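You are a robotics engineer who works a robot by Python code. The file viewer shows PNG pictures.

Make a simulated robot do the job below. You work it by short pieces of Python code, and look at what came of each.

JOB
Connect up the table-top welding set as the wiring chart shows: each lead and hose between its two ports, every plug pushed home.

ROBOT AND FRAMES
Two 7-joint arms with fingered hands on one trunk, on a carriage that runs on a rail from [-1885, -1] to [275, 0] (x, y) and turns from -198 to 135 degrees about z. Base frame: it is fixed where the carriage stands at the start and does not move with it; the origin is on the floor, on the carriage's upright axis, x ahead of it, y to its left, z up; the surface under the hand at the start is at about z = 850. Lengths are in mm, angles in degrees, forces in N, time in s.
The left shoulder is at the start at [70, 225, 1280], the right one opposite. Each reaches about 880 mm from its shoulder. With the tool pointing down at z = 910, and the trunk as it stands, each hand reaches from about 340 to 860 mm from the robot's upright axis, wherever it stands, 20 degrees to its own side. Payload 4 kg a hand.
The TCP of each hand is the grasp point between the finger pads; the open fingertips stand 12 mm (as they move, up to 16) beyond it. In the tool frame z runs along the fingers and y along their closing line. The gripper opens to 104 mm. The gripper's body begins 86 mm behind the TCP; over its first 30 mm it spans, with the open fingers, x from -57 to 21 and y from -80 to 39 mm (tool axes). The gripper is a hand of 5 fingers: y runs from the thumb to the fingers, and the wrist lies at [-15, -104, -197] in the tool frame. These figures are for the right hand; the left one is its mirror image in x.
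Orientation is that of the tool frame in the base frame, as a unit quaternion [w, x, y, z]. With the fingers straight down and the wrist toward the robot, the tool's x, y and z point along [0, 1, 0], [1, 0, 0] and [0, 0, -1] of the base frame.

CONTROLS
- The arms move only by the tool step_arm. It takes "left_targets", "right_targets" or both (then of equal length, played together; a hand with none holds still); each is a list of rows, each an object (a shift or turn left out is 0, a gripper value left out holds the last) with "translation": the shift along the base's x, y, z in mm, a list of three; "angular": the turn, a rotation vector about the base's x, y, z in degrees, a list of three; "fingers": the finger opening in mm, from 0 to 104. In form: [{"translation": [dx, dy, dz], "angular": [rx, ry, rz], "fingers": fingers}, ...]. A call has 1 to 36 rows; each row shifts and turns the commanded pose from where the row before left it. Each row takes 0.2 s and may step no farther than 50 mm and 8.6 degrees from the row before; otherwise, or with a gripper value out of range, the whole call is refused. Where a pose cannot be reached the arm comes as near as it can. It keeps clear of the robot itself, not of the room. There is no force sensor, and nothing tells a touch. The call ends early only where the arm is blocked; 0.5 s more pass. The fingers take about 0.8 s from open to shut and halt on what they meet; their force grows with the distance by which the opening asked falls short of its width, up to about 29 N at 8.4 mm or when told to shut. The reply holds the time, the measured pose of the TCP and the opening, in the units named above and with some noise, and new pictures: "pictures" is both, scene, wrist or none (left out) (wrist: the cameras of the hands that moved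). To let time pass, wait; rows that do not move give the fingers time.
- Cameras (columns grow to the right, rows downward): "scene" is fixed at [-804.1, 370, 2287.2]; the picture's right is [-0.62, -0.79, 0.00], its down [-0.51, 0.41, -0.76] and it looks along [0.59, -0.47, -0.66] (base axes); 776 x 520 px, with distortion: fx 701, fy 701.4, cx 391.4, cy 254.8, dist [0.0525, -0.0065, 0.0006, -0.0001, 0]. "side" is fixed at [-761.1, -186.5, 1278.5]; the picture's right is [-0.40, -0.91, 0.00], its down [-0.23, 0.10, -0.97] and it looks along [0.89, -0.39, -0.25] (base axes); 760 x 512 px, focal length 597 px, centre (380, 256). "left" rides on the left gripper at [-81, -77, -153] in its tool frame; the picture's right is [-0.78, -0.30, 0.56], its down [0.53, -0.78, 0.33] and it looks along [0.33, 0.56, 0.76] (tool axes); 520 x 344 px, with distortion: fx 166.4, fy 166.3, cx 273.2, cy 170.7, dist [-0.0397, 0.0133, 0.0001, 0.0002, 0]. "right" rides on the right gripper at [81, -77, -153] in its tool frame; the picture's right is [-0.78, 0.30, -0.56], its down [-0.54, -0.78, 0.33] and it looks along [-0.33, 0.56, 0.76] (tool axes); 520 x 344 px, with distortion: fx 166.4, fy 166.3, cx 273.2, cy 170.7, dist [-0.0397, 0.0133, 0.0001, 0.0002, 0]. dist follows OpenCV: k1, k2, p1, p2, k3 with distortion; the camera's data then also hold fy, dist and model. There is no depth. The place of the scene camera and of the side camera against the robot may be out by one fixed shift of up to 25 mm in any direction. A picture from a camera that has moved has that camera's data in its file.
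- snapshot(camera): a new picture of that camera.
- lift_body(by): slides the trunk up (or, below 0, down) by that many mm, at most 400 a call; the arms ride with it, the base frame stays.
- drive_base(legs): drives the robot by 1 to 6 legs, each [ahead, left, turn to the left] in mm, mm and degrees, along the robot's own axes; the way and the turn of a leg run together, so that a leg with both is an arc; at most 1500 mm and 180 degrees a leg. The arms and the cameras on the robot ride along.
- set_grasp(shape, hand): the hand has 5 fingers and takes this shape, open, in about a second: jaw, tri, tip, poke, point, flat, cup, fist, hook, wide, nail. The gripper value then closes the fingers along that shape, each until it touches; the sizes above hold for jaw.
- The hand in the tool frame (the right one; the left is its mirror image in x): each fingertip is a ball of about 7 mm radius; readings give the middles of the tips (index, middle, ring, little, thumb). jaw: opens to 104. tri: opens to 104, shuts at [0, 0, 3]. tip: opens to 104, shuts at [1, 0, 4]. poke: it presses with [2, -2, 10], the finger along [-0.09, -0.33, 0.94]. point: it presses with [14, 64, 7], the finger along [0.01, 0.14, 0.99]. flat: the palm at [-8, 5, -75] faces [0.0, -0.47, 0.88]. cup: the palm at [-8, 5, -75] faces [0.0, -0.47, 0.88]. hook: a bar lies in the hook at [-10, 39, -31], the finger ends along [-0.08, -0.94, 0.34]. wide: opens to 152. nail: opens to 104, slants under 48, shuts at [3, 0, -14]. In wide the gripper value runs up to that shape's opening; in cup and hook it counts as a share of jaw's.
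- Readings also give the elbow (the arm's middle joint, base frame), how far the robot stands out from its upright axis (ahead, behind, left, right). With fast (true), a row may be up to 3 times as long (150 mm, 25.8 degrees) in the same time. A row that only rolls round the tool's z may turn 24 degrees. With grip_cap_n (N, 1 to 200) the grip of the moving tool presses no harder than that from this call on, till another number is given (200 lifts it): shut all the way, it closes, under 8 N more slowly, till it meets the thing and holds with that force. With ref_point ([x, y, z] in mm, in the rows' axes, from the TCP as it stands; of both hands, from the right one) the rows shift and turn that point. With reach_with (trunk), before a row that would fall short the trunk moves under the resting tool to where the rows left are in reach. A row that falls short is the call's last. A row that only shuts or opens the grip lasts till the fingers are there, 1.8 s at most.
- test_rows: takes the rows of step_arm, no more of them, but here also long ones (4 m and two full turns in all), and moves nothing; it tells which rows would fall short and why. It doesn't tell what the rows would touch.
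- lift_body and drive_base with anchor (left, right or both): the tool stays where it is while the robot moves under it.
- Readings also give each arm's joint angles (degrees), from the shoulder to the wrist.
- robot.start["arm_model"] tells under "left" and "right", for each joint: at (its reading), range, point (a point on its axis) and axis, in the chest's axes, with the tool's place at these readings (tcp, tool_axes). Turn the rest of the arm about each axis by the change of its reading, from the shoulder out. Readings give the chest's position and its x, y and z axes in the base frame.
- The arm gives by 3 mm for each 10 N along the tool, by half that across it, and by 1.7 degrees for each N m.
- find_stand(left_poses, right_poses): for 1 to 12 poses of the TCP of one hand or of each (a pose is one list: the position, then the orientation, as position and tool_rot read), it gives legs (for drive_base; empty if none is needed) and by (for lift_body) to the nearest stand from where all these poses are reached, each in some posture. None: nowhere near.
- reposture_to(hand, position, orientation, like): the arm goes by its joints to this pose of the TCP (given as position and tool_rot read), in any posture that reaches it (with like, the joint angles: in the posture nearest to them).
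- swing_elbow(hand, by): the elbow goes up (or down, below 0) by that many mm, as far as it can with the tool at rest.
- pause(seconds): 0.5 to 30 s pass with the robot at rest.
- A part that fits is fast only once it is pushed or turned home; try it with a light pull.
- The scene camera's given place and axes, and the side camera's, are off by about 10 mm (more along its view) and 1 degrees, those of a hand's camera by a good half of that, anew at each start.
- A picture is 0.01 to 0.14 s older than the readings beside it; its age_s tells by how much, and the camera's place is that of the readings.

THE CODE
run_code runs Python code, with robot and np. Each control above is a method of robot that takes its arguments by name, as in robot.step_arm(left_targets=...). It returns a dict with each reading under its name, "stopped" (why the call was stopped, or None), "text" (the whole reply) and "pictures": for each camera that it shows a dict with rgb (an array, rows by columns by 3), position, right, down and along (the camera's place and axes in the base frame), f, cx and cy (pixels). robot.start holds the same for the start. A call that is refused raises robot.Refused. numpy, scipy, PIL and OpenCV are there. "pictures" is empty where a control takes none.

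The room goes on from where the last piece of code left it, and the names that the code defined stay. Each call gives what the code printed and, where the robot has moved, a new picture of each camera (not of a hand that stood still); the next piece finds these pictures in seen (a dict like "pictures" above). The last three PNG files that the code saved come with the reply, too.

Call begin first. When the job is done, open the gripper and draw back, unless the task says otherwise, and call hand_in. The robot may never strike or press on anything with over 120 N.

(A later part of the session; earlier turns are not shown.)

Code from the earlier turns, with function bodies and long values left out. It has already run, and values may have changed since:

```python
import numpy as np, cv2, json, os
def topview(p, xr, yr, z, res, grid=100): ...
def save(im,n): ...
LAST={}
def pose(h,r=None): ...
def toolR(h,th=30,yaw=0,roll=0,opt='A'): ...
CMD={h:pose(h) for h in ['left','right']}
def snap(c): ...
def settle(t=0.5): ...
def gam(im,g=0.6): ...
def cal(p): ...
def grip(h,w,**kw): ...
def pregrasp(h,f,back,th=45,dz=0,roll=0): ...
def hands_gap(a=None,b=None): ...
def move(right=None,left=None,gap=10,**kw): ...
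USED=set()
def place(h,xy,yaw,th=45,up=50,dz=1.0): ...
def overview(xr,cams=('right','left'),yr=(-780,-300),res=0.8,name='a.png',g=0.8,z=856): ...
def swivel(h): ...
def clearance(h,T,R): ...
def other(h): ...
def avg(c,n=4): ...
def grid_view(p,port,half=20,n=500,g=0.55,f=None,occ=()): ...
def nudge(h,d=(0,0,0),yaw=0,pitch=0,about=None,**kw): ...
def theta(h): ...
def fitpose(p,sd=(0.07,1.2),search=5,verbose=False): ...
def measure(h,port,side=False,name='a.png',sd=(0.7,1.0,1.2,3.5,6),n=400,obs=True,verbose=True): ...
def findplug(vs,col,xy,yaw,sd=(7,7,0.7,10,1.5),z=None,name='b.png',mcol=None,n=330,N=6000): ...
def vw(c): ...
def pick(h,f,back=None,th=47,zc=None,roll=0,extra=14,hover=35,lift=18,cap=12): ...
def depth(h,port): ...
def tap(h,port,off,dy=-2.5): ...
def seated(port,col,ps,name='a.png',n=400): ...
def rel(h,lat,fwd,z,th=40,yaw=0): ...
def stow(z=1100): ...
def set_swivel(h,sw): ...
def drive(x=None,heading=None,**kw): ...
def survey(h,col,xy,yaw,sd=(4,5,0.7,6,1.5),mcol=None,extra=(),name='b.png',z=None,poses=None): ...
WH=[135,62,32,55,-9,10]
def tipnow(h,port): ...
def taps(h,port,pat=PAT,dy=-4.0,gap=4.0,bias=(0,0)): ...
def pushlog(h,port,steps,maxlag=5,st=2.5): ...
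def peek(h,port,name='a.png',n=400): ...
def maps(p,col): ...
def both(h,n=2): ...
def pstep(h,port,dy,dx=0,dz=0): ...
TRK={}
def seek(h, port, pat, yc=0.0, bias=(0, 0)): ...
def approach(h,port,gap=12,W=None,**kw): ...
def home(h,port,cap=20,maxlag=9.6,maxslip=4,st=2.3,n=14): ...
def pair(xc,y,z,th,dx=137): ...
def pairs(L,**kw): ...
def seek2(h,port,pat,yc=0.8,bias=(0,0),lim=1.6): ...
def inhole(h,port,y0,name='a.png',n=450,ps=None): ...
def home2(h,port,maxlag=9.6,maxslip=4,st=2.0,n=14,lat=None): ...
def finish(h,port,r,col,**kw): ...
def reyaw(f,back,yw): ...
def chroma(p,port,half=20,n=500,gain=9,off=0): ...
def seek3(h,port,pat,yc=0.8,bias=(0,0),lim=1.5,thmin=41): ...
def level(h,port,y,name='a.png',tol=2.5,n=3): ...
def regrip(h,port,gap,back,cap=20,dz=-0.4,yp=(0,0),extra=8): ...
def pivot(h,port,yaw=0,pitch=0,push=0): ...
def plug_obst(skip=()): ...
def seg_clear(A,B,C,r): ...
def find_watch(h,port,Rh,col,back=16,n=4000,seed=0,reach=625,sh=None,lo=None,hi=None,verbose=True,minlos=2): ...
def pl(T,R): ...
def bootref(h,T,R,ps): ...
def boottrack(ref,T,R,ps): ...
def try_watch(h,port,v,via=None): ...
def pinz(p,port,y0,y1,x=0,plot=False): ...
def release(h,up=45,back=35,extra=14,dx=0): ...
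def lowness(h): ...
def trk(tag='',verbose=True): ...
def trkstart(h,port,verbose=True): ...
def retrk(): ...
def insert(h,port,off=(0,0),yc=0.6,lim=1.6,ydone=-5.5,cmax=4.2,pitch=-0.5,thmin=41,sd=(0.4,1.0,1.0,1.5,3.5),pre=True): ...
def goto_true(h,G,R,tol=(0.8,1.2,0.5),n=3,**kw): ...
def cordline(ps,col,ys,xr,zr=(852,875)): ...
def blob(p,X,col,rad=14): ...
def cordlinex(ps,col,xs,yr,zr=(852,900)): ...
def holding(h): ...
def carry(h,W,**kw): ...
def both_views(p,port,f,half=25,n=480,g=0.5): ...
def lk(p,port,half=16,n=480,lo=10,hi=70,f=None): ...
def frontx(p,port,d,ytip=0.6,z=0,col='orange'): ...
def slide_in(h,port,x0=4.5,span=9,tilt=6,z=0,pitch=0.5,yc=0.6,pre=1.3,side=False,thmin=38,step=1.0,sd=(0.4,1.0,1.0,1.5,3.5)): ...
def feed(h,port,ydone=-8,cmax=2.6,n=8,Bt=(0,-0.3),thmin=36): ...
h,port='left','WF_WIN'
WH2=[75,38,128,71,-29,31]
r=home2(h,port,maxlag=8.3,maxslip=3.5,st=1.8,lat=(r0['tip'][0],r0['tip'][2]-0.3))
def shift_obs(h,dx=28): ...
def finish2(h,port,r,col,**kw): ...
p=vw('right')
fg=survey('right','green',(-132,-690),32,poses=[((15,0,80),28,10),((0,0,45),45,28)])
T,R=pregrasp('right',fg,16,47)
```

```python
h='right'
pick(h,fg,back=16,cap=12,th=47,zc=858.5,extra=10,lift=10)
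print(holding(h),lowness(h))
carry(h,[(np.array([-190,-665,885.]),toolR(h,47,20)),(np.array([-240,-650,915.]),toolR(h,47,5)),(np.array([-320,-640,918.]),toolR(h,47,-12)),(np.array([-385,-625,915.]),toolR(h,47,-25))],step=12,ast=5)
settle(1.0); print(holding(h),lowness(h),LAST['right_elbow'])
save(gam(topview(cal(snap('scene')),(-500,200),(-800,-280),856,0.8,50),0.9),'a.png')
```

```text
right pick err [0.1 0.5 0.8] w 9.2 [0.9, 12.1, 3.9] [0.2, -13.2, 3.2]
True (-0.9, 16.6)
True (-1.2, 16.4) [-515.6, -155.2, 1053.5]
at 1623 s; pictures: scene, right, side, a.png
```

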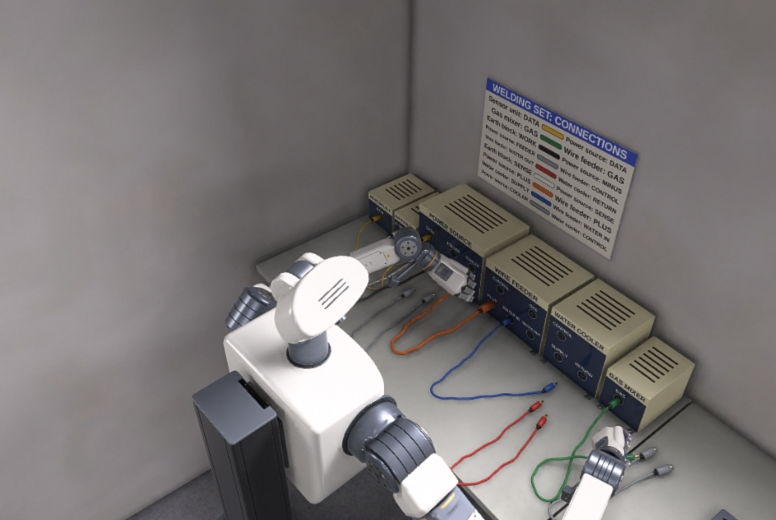

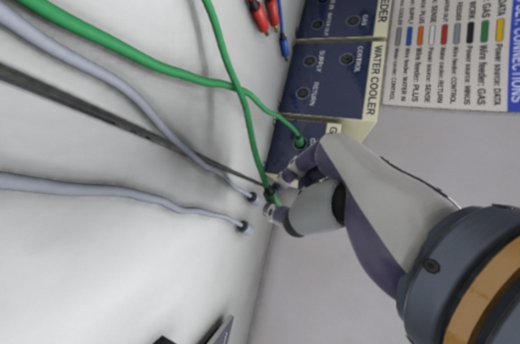

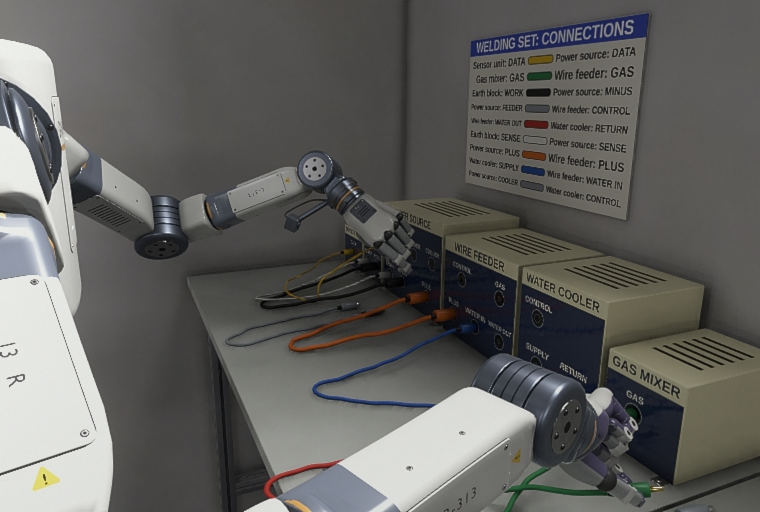

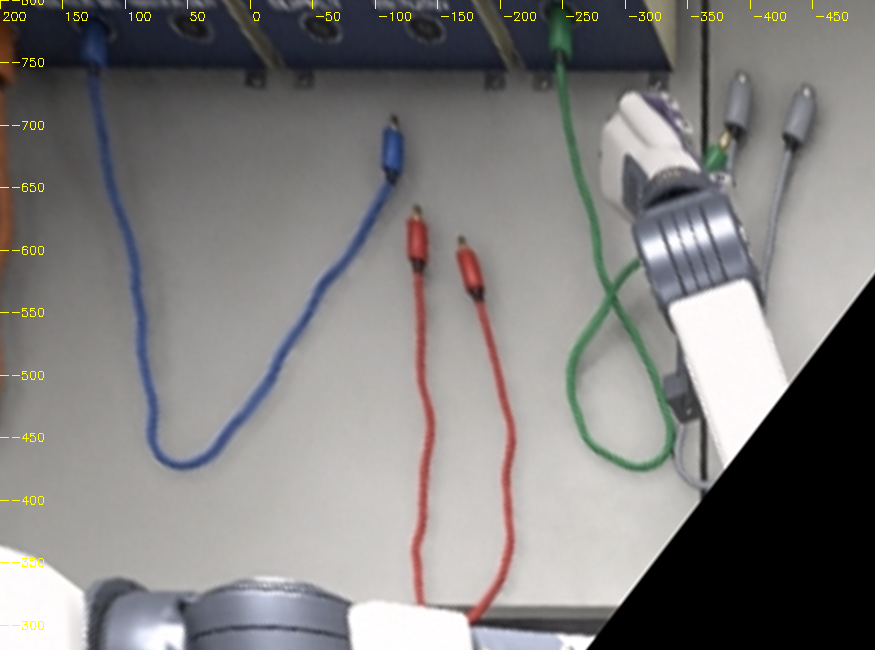

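```python
carry(h,[(np.array([-320,-645,918.]),toolR(h,47,-10)),(np.array([-238,-660,912.]),toolR(h,47,8))],step=12,ast=5)
fg=place(h,(-234,-660),8,th=47,up=60); print(fg['F'],fg['yp'])
move(right=(np.array([-200,-600,960.]),toolR('right',28,-10)),quiet=True); robot.pause(seconds=2)
overview((-400,100),cams=('right',))
```

```text
[-229.7 -676.2  857.7] [ 7.7 -0.1]
at 1639 s; pictures: scene, right, side, a.png
```

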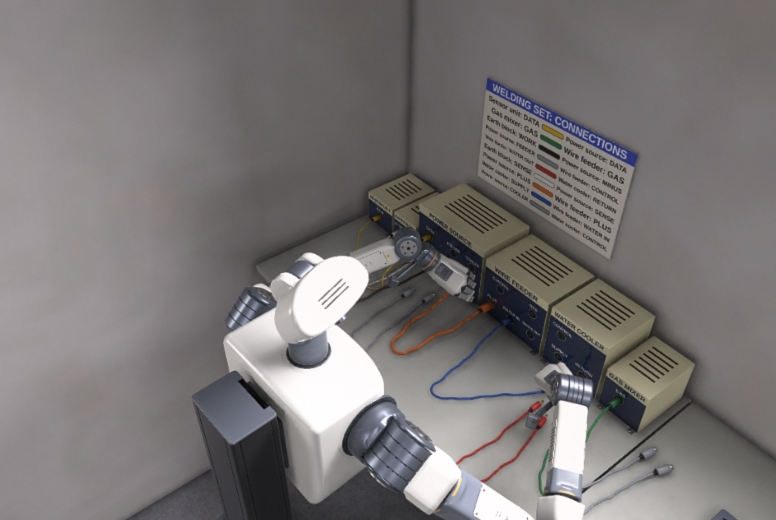

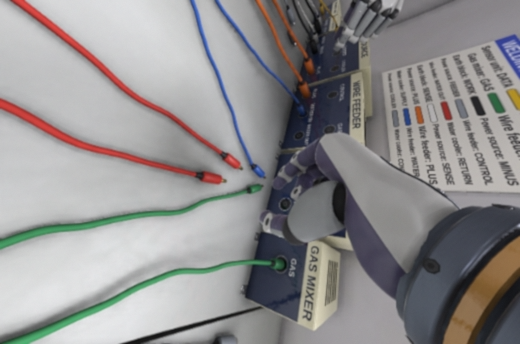

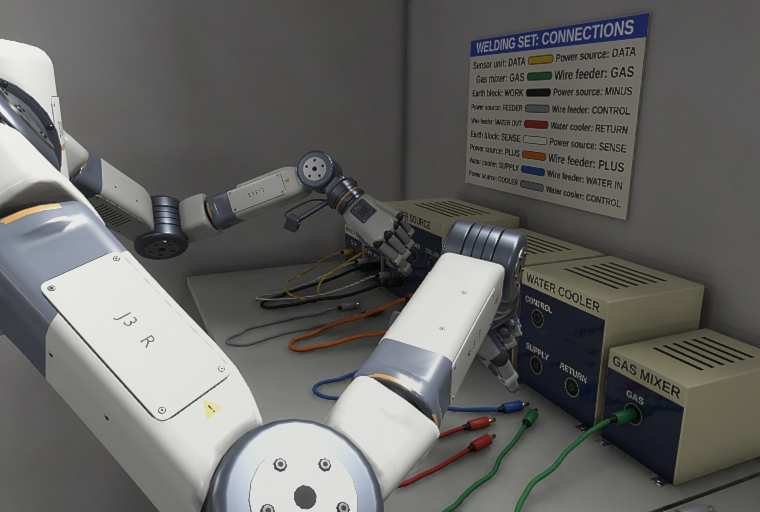

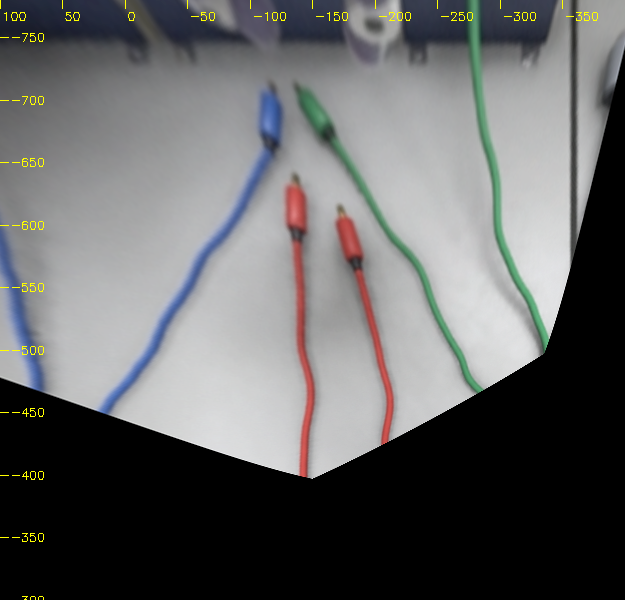

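```python
print(WH)
move(right=(np.array([-200,-620,1030.]),toolR('right',40,0)),left=(np.array([120,-620,1030.]),toolR('left',40,0)),quiet=True)
drive(-110)
h,port='left','WC_SUPPLY'
f=survey(h,'blue',(-116,-698),0,extra=('right',))
```

```text
[135, 62, 32, 55, -9, 10]
drive None [-107.3, 0.6, -86.3] [-280.6 -617.7 1028. ] [  42.  -619.5 1031.4]
blue F [-118.7 -693.7  859. ] yp [-3.1 -0. ] n [55, 42, 56] score 88
at 1646 s; pictures: scene, right, left, side, b.png
```

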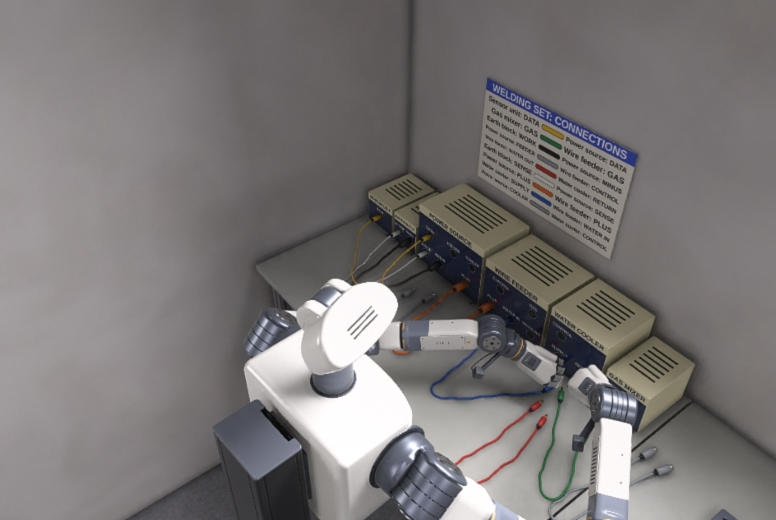

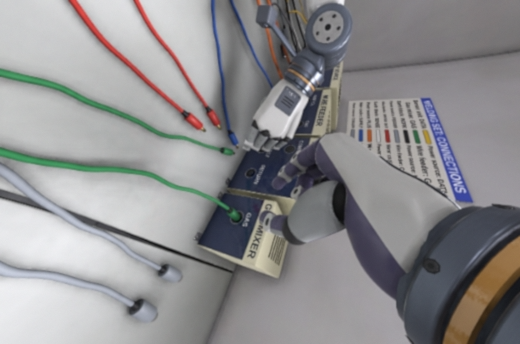

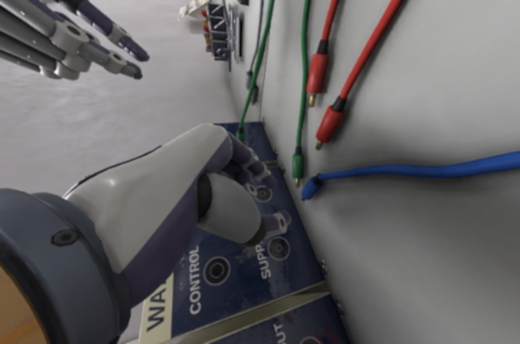

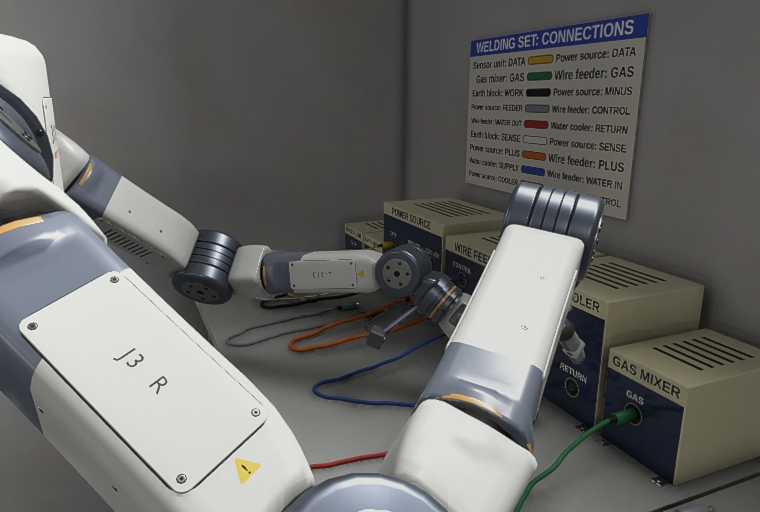

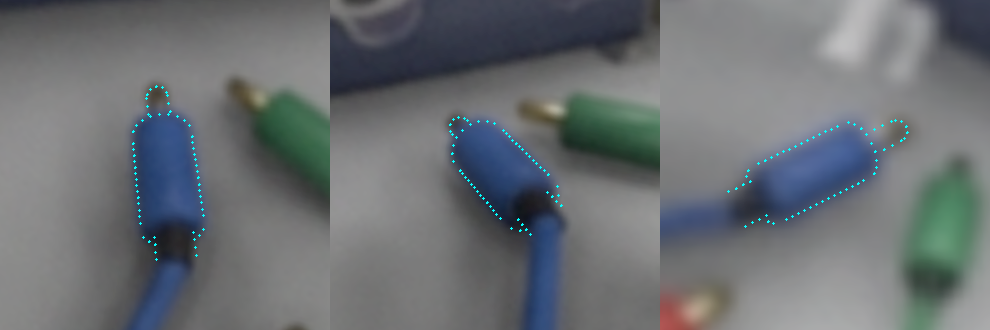

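```python
pick(h,f,back=16,cap=12,th=49,zc=858.3,extra=10)
print(holding(h),lowness(h))
carry(h,[(np.array([-85,-685,895.]),toolR(h,48,0))],step=12,ast=5)
print(holding(h),lowness(h),try_watch(h,port,WH2))
approach(h,port,gap=10,W=WH2)
f=measure(h,port); print(lowness(h),theta(h),swivel('right'),LAST['right_elbow'])
```

```text
left pick err [ 0.2 -0.   0. ] w 10.9 [-0.1, 12.7, 3.9] [-0.2, -11.0, 3.0]
True (-0.8, 16.1)
True (-0.8, 16.1) (True, 'every row is in reach\nright fingertips at the last pose, as now bent (base frame): [[-134.0, -706.0, 1034.0], [-188.0, -683.0, 1043.0], [-198.0, -688.0, 1056.0], [-206.0, -688.0, 1066.0], [-168.0, -72')
left prior [-0.5 -1.8 16.   0.  -4.1] fit [-0.7 -2.2 17.  -3.  -2.3] n [25, 24]
tip-port [-2.3  9.8 -1. ] yaw,pitch [-2.9  1.7] theta 49.1 marks [13, 4] w 10.8
(-0.2, 17.0) 49.069378424842895 (24, 168, 571) [-406.5, -302.2, 996.1]
at 1657 s; pictures: scene, right, left, side, a.png
```

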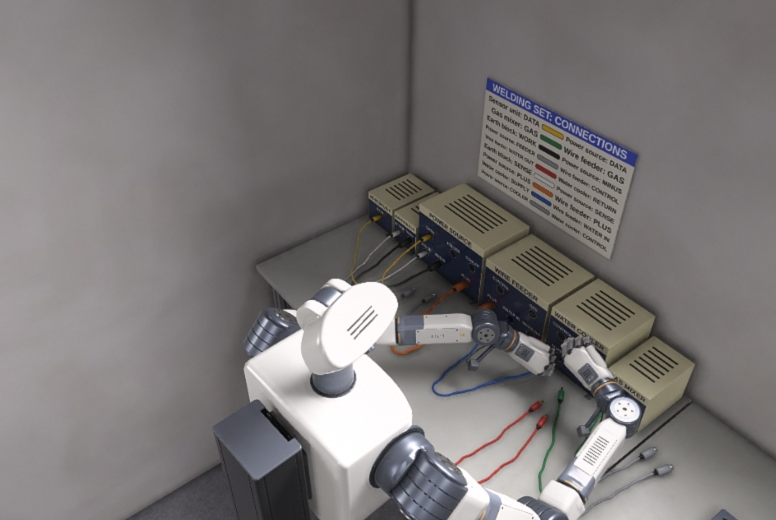

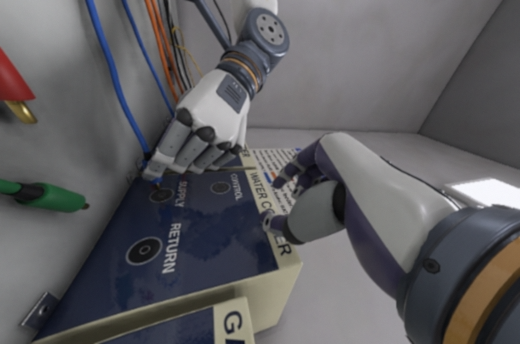

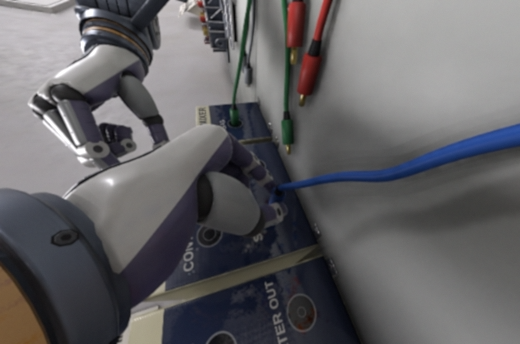

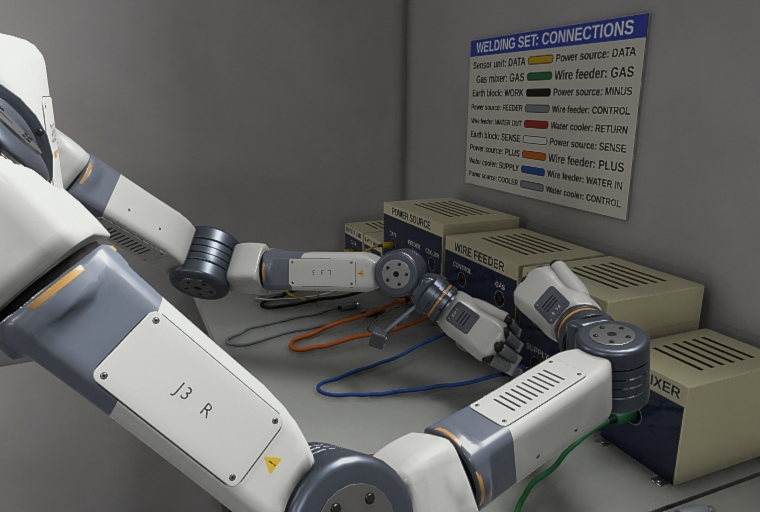

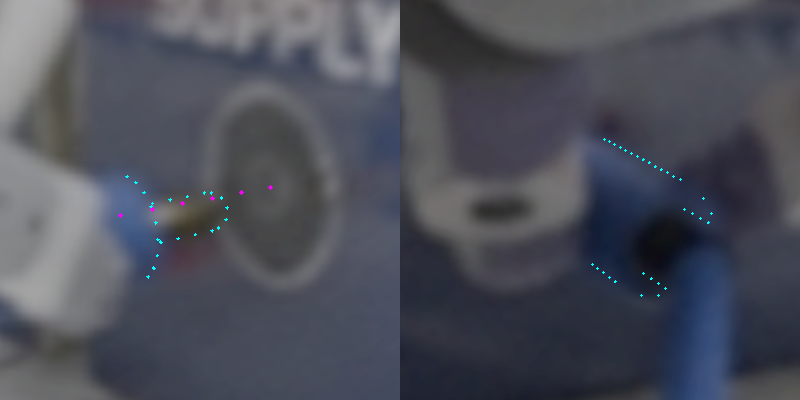

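```python
res,r=slide_in(h,port,x0=3.0,span=7.5,tilt=5,step=0.9,thmin=41,z=0.2); print(res)
if res=='in':
    r=feed(h,port,ydone=-6.5,thmin=41); x,pc=inhole(h,port,r['y']); print(theta(h),clearance(h,*pose(h))[:2])
save(np.hstack([grid_view(p,port,30,400)[0] for p in TRK['ps']]),'b.png')
```

```text
tip-port [-2.   9.8 -0.8] yaw,pitch [-2.9  2.2] theta 49.1 marks [13, 4] w 10.8
tip-port [-3.8  4.1  0.5] yaw,pitch [-5.3  1.5] theta 47.5 marks [12, 4] w 10.8
   lowness,back (0.0, 17.1)
    y -0.8 c -0.6 hand [-2.1 -0.4  0.6] boot [ 1.8 -0.7] slip [-0.3 -0.3 -0.2] [0.04, 0.31]
    y -2.3 c -1.1 hand [-1.9 -1.8  0.6] boot [ 1.8 -1. ] slip [-0.5 -0.5 -0.5] [0.04, 0.4]
in
    y -2.9 c 0.4 hand [-2.6 -1.9  0.4] boot [-0.1 -1. ] slip [-0.3 -0.6 -0.1] [0.06, 0.07]
    y -3.8 c 1.0 hand [-2.3 -3.1  0.1] boot [ 0.2 -1.4] slip [-0.2 -0.3 -0.4] [0.05, 0.17]
    y -4.8 c 1.3 hand [-2.6 -4.7  1.4] boot [-0.7  0.4] slip [-0.8  0.2  0.2] [0.15, 0.2]
    y -5.1 c 2.5 hand [-2.4 -5.4  0.8] boot [ 0.  -0.6] slip [-0.8  0.8 -0.2] [0.14, 0.24]
    y -5.5 c 3.5 hand [-2.4 -6.2  0.2] boot [-0.  -1.7] slip [-0.7  1.1 -0.7] [0.16, 0.18]
gap 8.4 yaw 0.4 pitch 1.5 pinch rel port [ 0.  26.3 -1. ] pinch back 17.9 pinch-axis [ 0.2 -0.  -0.3]
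46.89218653147568 [(np.float64(21.3), 'lilk', 'box'), (np.float64(25.4), 'ringk', 'box')]
at 1667 s; pictures: scene, left, side, a.png, b.png
```

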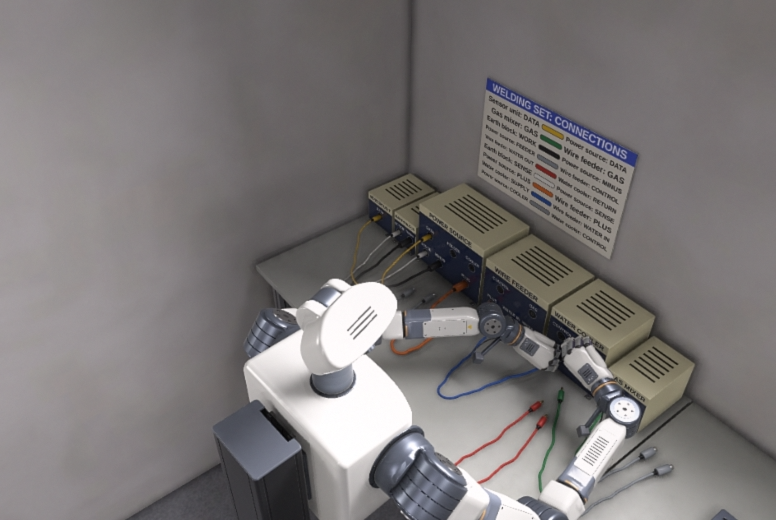

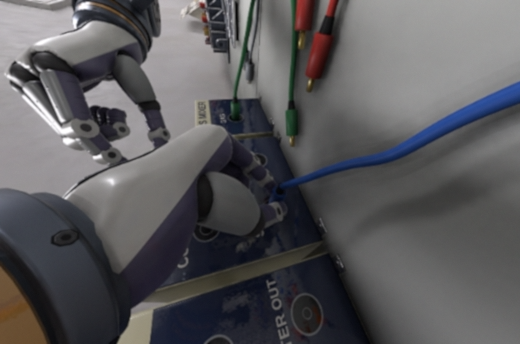

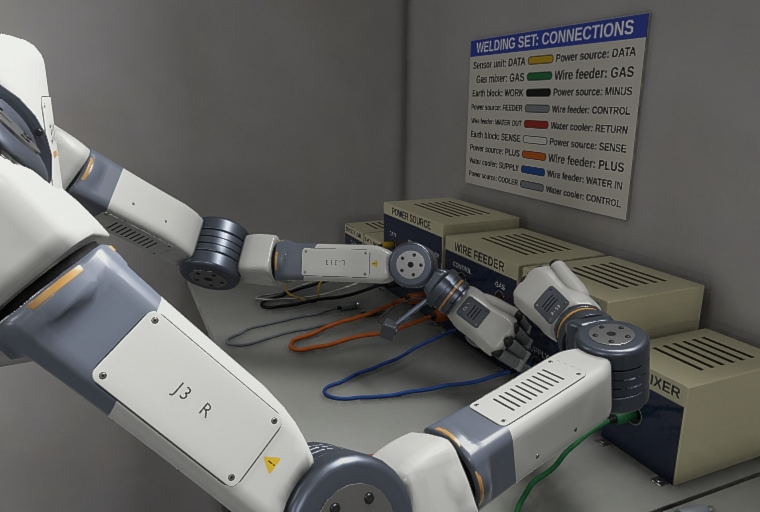

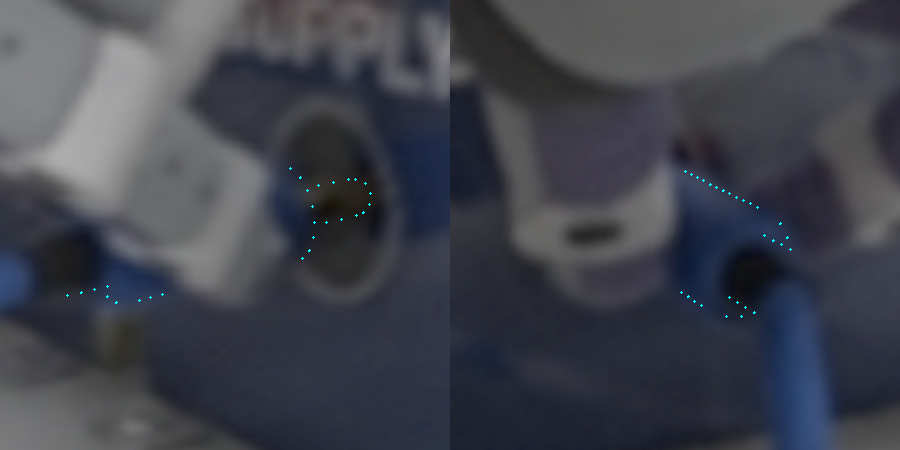

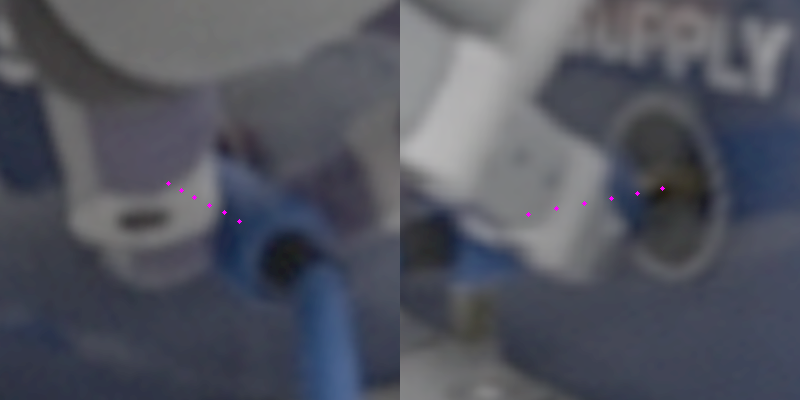

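```python
retrk(); grip(h,0,grip_cap_n=20); settle(); r0=trk()
r=home2(h,port,maxlag=8.3,maxslip=3.5,st=1.8,lat=(r0['tip'][0],r0['tip'][2]+0.7))
```

```text
hand [-1.8 -7.1  0.2] plug y -6.4 boot [ 1.4 -1.9] lag [ 1.3  1.4 -0.1] slip [ 0.8  0.1 -0.2] [0.12, 0.03] w 10.7
0 hand [-2.  -8.6  1. ] plug y -7.8 boot [ 1.  -0.8] lag [1.1 1.8 0.4] slip [ 0.5  0.2 -0. ] [0.1, 0.11] w 10.7
1 hand [-2.1 -9.4  1.4] plug y -8.7 boot [ 0.6 -0.3] lag [0.9 2.7 0.9] slip [0.3 0.1 0.1] [0.11, 0.11] w 10.7
2 hand [ -2.7 -10.1   1. ] plug y -9.5 boot [-0.4 -1.2] lag [0.1 3.8 0.9] slip [-0.1  0.1 -0.5] [0.15, 0.12] w 10.8
3 hand [ -2.4 -11.1   1.5] plug y -10.1 boot [ 0.  -0.5] lag [-0.2  4.6  1.5] slip [-0.2  0.5 -0.3] [0.14, 0.14] w 10.8
4 hand [ -2.4 -12.3   1.4] plug y -10.9 boot [-0.  -0.7] lag [-0.6  5.2  1.9] slip [-0.1  0.8 -0.5] [0.14, 0.14] w 10.7
5 hand [ -2.4 -14.1   1.2] plug y -13.0 boot [-0.1 -1.1] lag [-1.   5.2  2. ] slip [-0.2  0.5 -0.6] [0.19, 0.23] w 10.7
6 hand [ -2.3 -16.1   1.1] plug y -14.9 boot [-0.  -1.4] lag [-1.4  5.1  2.1] slip [-0.3  0.6 -0.7] [0.18, 0.23] w 10.7
7 hand [ -2.3 -16.8   1.3] plug y -15.0 boot [-0.1 -1. ] lag [-1.6  6.1  2.6] slip [-0.5  1.2 -0.6] [0.22, 0.28] w 10.7
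8 hand [ -2.2 -17.1   1.5] plug y -14.9 boot [ 0.  -0.7] lag [-1.8  7.6  3.2] slip [-0.5  1.6 -0.6] [0.21, 0.27] w 10.8
9 hand [ -2.4 -17.6   1.7] plug y -14.9 boot [-0.1 -0.6] lag [-2.3  8.9  3.7] slip [-0.4  2.1 -0.6] [0.21, 0.32] w 10.8
theta 46.7 [(np.float64(10.0), 'lilk', 'box'), (np.float64(14.2), 'ringk', 'box')]
at 1679 s; pictures: scene, left, side, b.png
```

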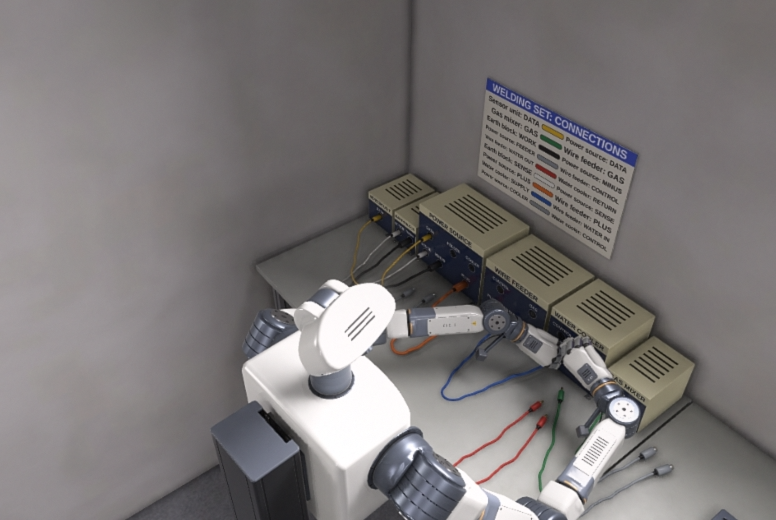

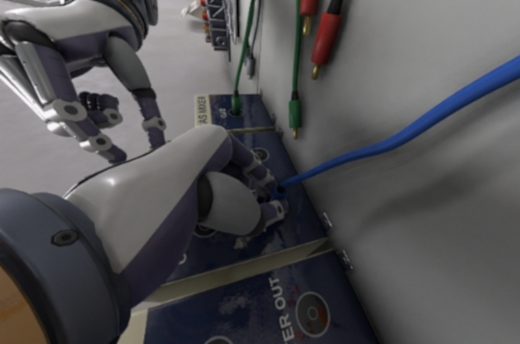

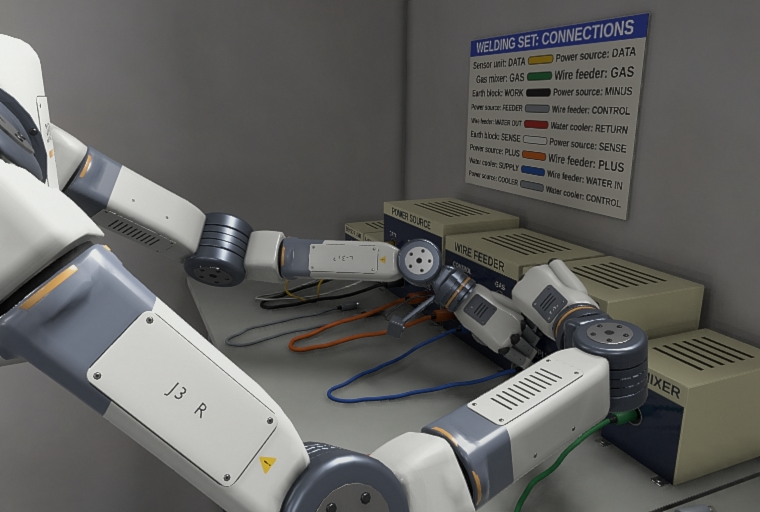

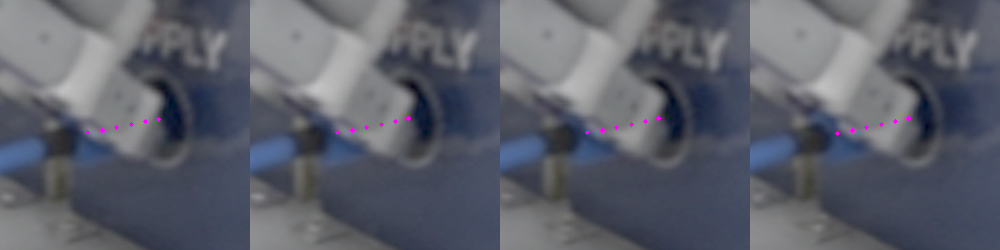

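```python
finish2(h,port,r,'blue',up=35,dx=18)
T,R=CMD['right']
move(right=(np.array([-290,-630,1020.]),toolR('right',40,0)),quiet=True)
h,port='left','WF_WOUT'
f=survey(h,'red',(-137,-628),0,extra=('right',))
```

```text
WC_SUPPLY blue gap 0.4 yaw,pitch [ 0.7 -1.2]
red F [-138.  -622.6  858.1] yp [-0.  -0.6] n [56, 53, 58] score 116
at 1690 s; pictures: scene, right, left, side, a.png, b.png
```

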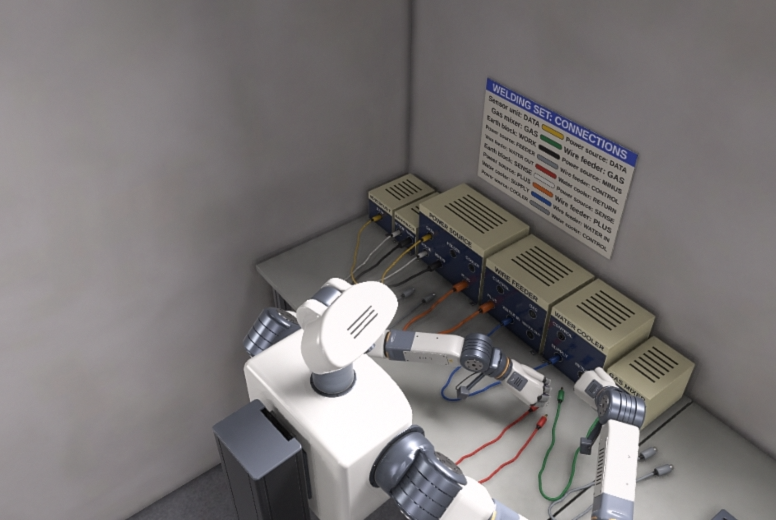

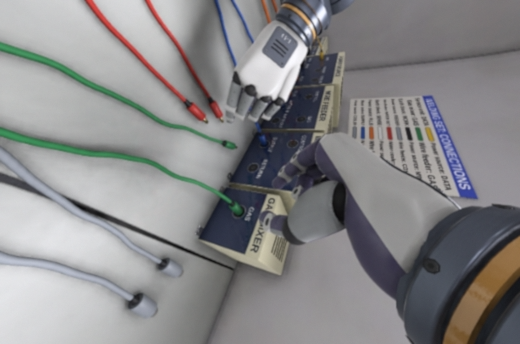

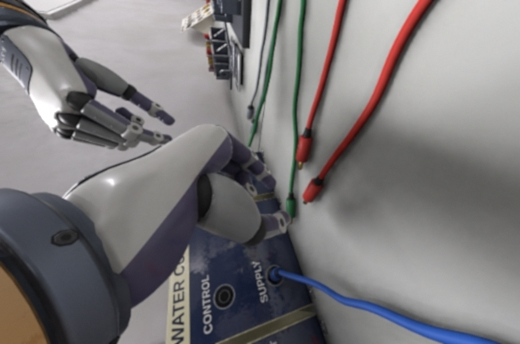

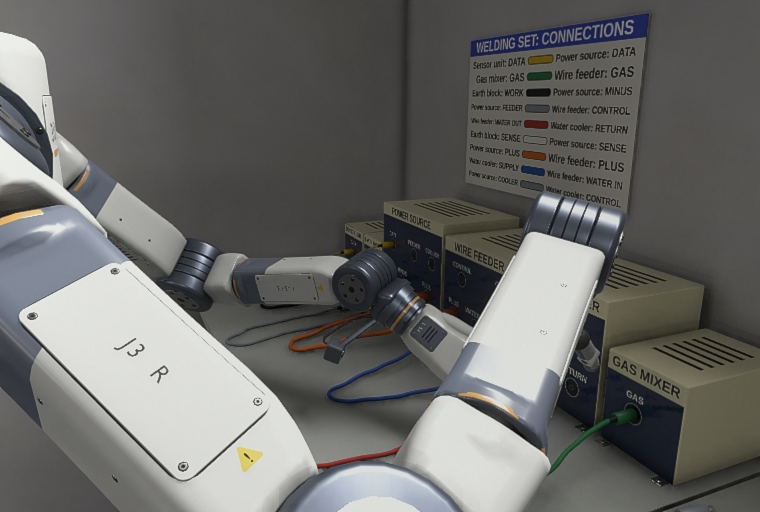

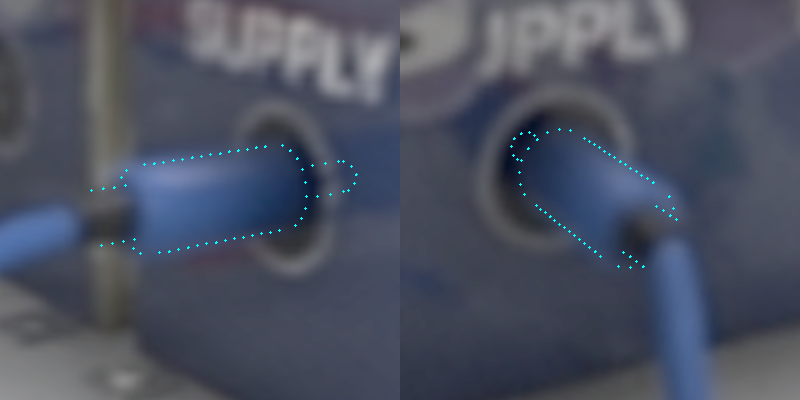

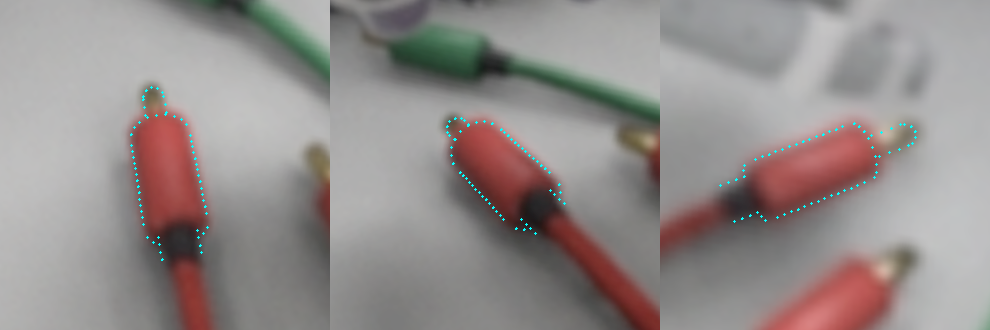

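```python
pick(h,f,back=16,cap=12,th=49,zc=858.2,extra=12)
print(holding(h),lowness(h))
carry(h,[(np.array([-110,-625,912.]),toolR(h,48,5)),(np.array([-40,-655,918.]),toolR(h,48,10)),(np.array([15,-685,902.]),toolR(h,47,3))],step=12,ast=5)
print(holding(h),lowness(h),try_watch(h,port,WH2))
approach(h,port,gap=10,W=WH2)
f=measure(h,port); print(lowness(h),theta(h),swivel('right'),LAST['right_elbow'])
```

```text
left pick err [-0.9 -0.1 -0.5] w 11.9 [-1.0, 12.6, 4.3] [0.1, -13.0, 2.9]
True (-1.0, 16.1)
True (-1.4, 16.8) (True, 'every row is in reach\nright fingertips at the last pose, as now bent (base frame): [[-34.0, -706.0, 1035.0], [-87.0, -683.0, 1043.0], [-98.0, -687.0, 1056.0], [-106.0, -688.0, 1067.0], [-68.0, -724.0,')
left prior [ 0.5 -1.8 15.9  0.  -4.7] fit [-0.3 -1.5 14.   1.8  1.5] n [23, 28]
tip-port [-0.9 13.2  2.6] yaw,pitch [1.8 6.3] theta 49.6 marks [17, 8] w 12.3
(-1.5, 14.2) 49.57859715539677 (21, 159, 578) [-354.1, -313.9, 1002.1]
at 1706 s; pictures: scene, right, left, side, a.png
```

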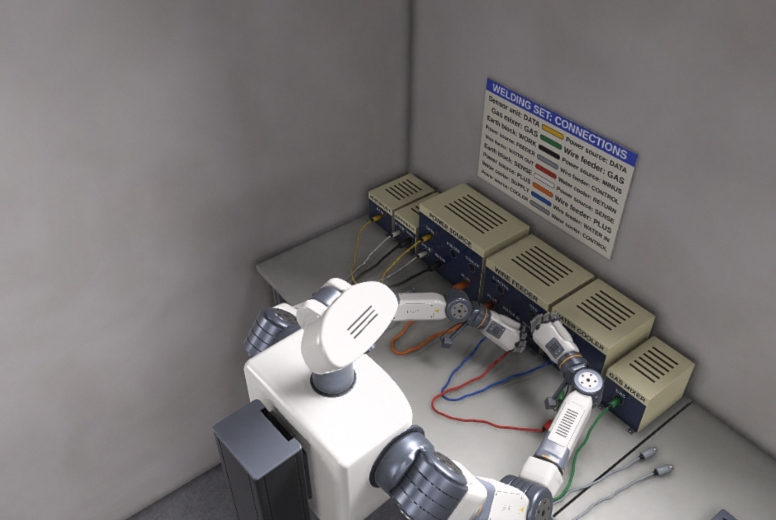

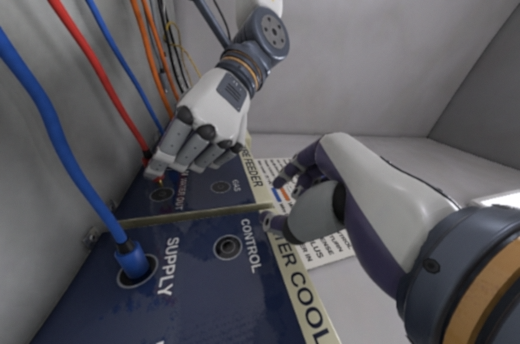

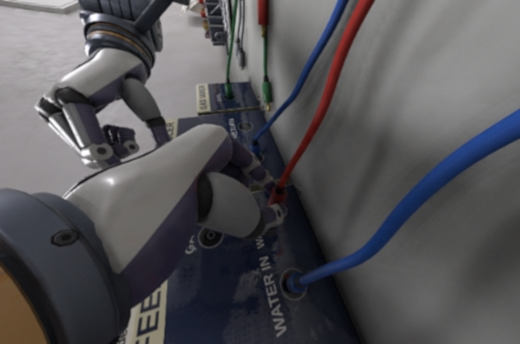

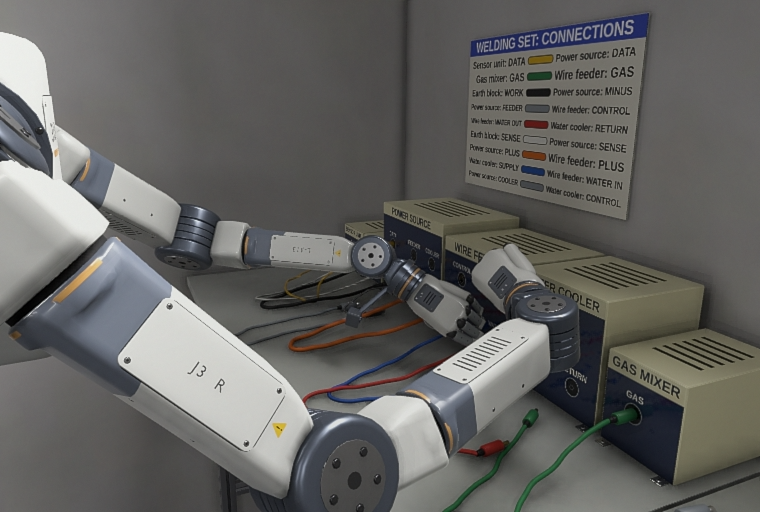

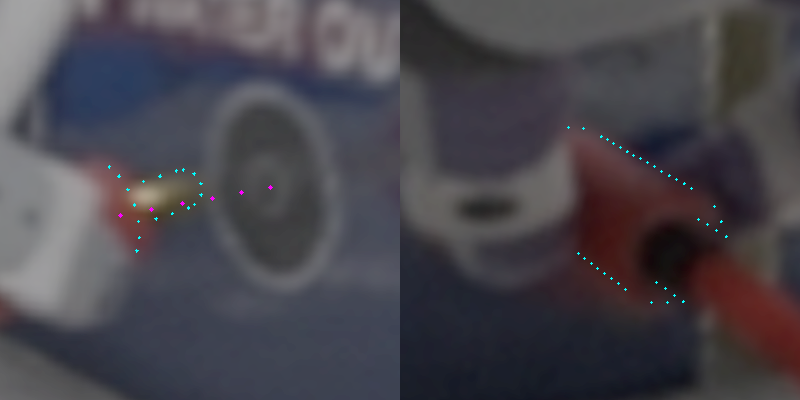

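```python
res,r=slide_in(h,port,x0=3.3,span=7.5,tilt=5,step=0.9,thmin=42,z=0.2); print(res)
if res=='in':
    r=feed(h,port,ydone=-6.5,thmin=42); x,pc=inhole(h,port,r['y']); print(theta(h),clearance(h,*pose(h))[:2])
save(np.hstack([grid_view(p,port,30,400)[0] for p in TRK['ps']]),'b.png')
```

```text
tip-port [-0.9 13.   2.3] yaw,pitch [1.3 5.6] theta 49.6 marks [17, 8] w 12.3
tip-port [-3.7  5.5  0.2] yaw,pitch [-5.5  2.5] theta 44.3 marks [16, 4] w 12.3
   lowness,back (-1.1, 14.5)
    y 1.2 c 1.4 hand [-2.7 -0.5  1.5] boot [3.3 1.1] slip [1.6 1.7 1.8] [0.4, 0.47]
    y 1.2 c 1.4 hand [-2.1 -0.2  0.9] boot [ 3.8 -0.4] slip [1.5 1.4 0.8] [0.3, 0.36]
    y 0.7 c 0.8 hand [-0.5 -0.2  0.3] boot [ 5.2 -1.9] slip [ 1.3  0.9 -0.1] [0.36, 0.33]
    y 0.0 c 0.5 hand [ 0.1 -0.8  0.6] boot [ 6.  -1.5] slip [1.5 0.8 0. ] [0.45, 0.33]
    y -0.5 c 0.5 hand [ 1.3 -0.9  1.1] boot [ 7.3 -1.3] slip [ 1.7  0.4 -0.3] [0.49, 0.33]
    y -0.8 c 0.8 hand [ 1.5 -1.9  0.4] boot [ 8.3 -2.5] slip [ 2.3  1.1 -0.8] [0.55, 0.3]
    y -0.8 c 1.1 hand [ 1.5 -1.9  0.8] boot [ 8.3 -1.9] slip [ 2.3  1.1 -0.5] [0.51, 0.3]
    y -0.5 c 1.6 hand [ 2.8 -1.4  0.3] boot [10.  -2.4] slip [ 2.7  0.9 -0.7] [0.65, 0.29]
    y -0.4 c 1.4 hand [ 3.8 -1.4  0.6] boot [11.9 -1.7] slip [ 3.6  1.  -0.2] [0.74, 0.36]
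caught
at 1718 s; pictures: scene, left, side, a.png, b.png
```

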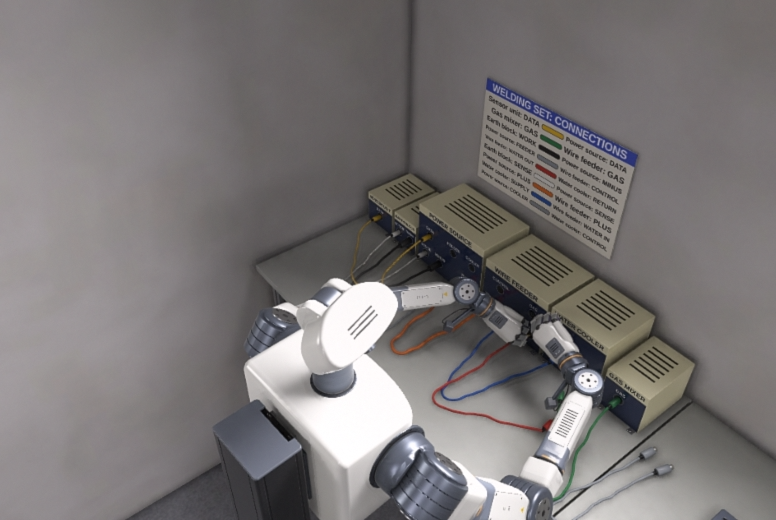

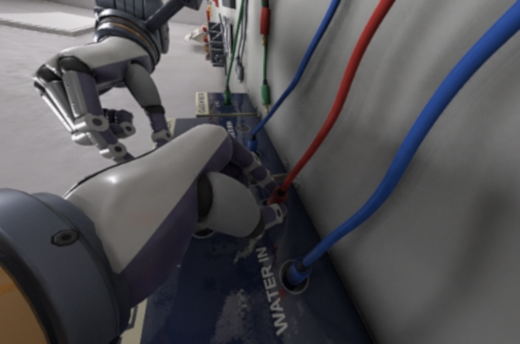

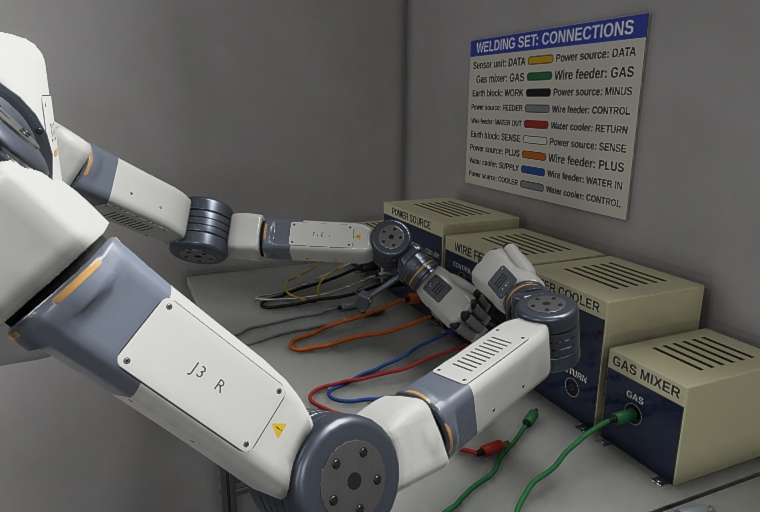

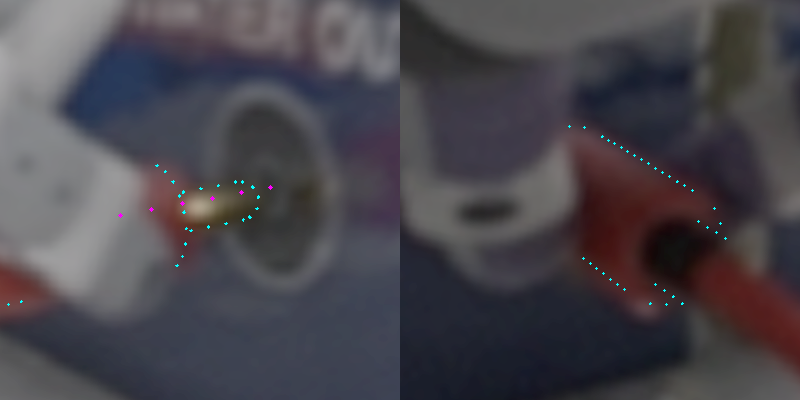

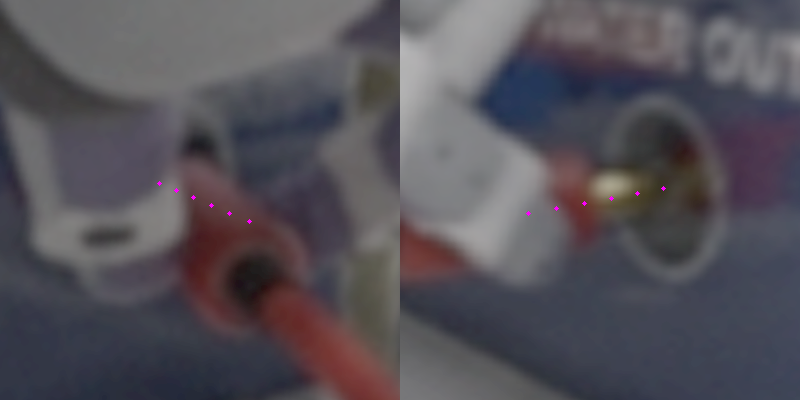

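```python
for k in range(4):
    nudge(h,(-1.4,-0.25,0),margin=-14); r=trk(str(k))
x,pc=inhole(h,port,-2)
```

```text
0 hand [ 2.9 -1.3  0.6] plug y -0.2 boot [10.  -2.4] lag [0.4 0.3 1.5] slip [ 2.7  1.1 -0.9] [0.68, 0.27] w 11.8
1 hand [ 1.2 -2.   0.2] plug y -0.6 boot [ 7.7 -3.8] lag [ 0.2 -0.1  1. ] slip [ 2.   1.4 -1.9] [0.55, 0.24] w 11.6
2 hand [ 0.7 -2.  -0.1] plug y -0.7 boot [ 6.8 -4.4] lag [1.1 0.1 0.8] slip [ 1.6  1.4 -2.2] [0.56, 0.22] w 11.6
3 hand [-0.6 -2.7  0.3] plug y -1.7 boot [ 4.9 -3.8] lag [ 1.1 -0.4  1.3] slip [ 1.2  1.  -2.1] [0.44, 0.3] w 12.1
gap 12.1 yaw -5.5 pitch 5.4 pinch rel port [ 3.4 27.4 -2.4] pinch back 15.6 pinch-axis [ 0.8 -0.1  0.2]
at 1722 s; pictures: scene, left, side, a.png
```

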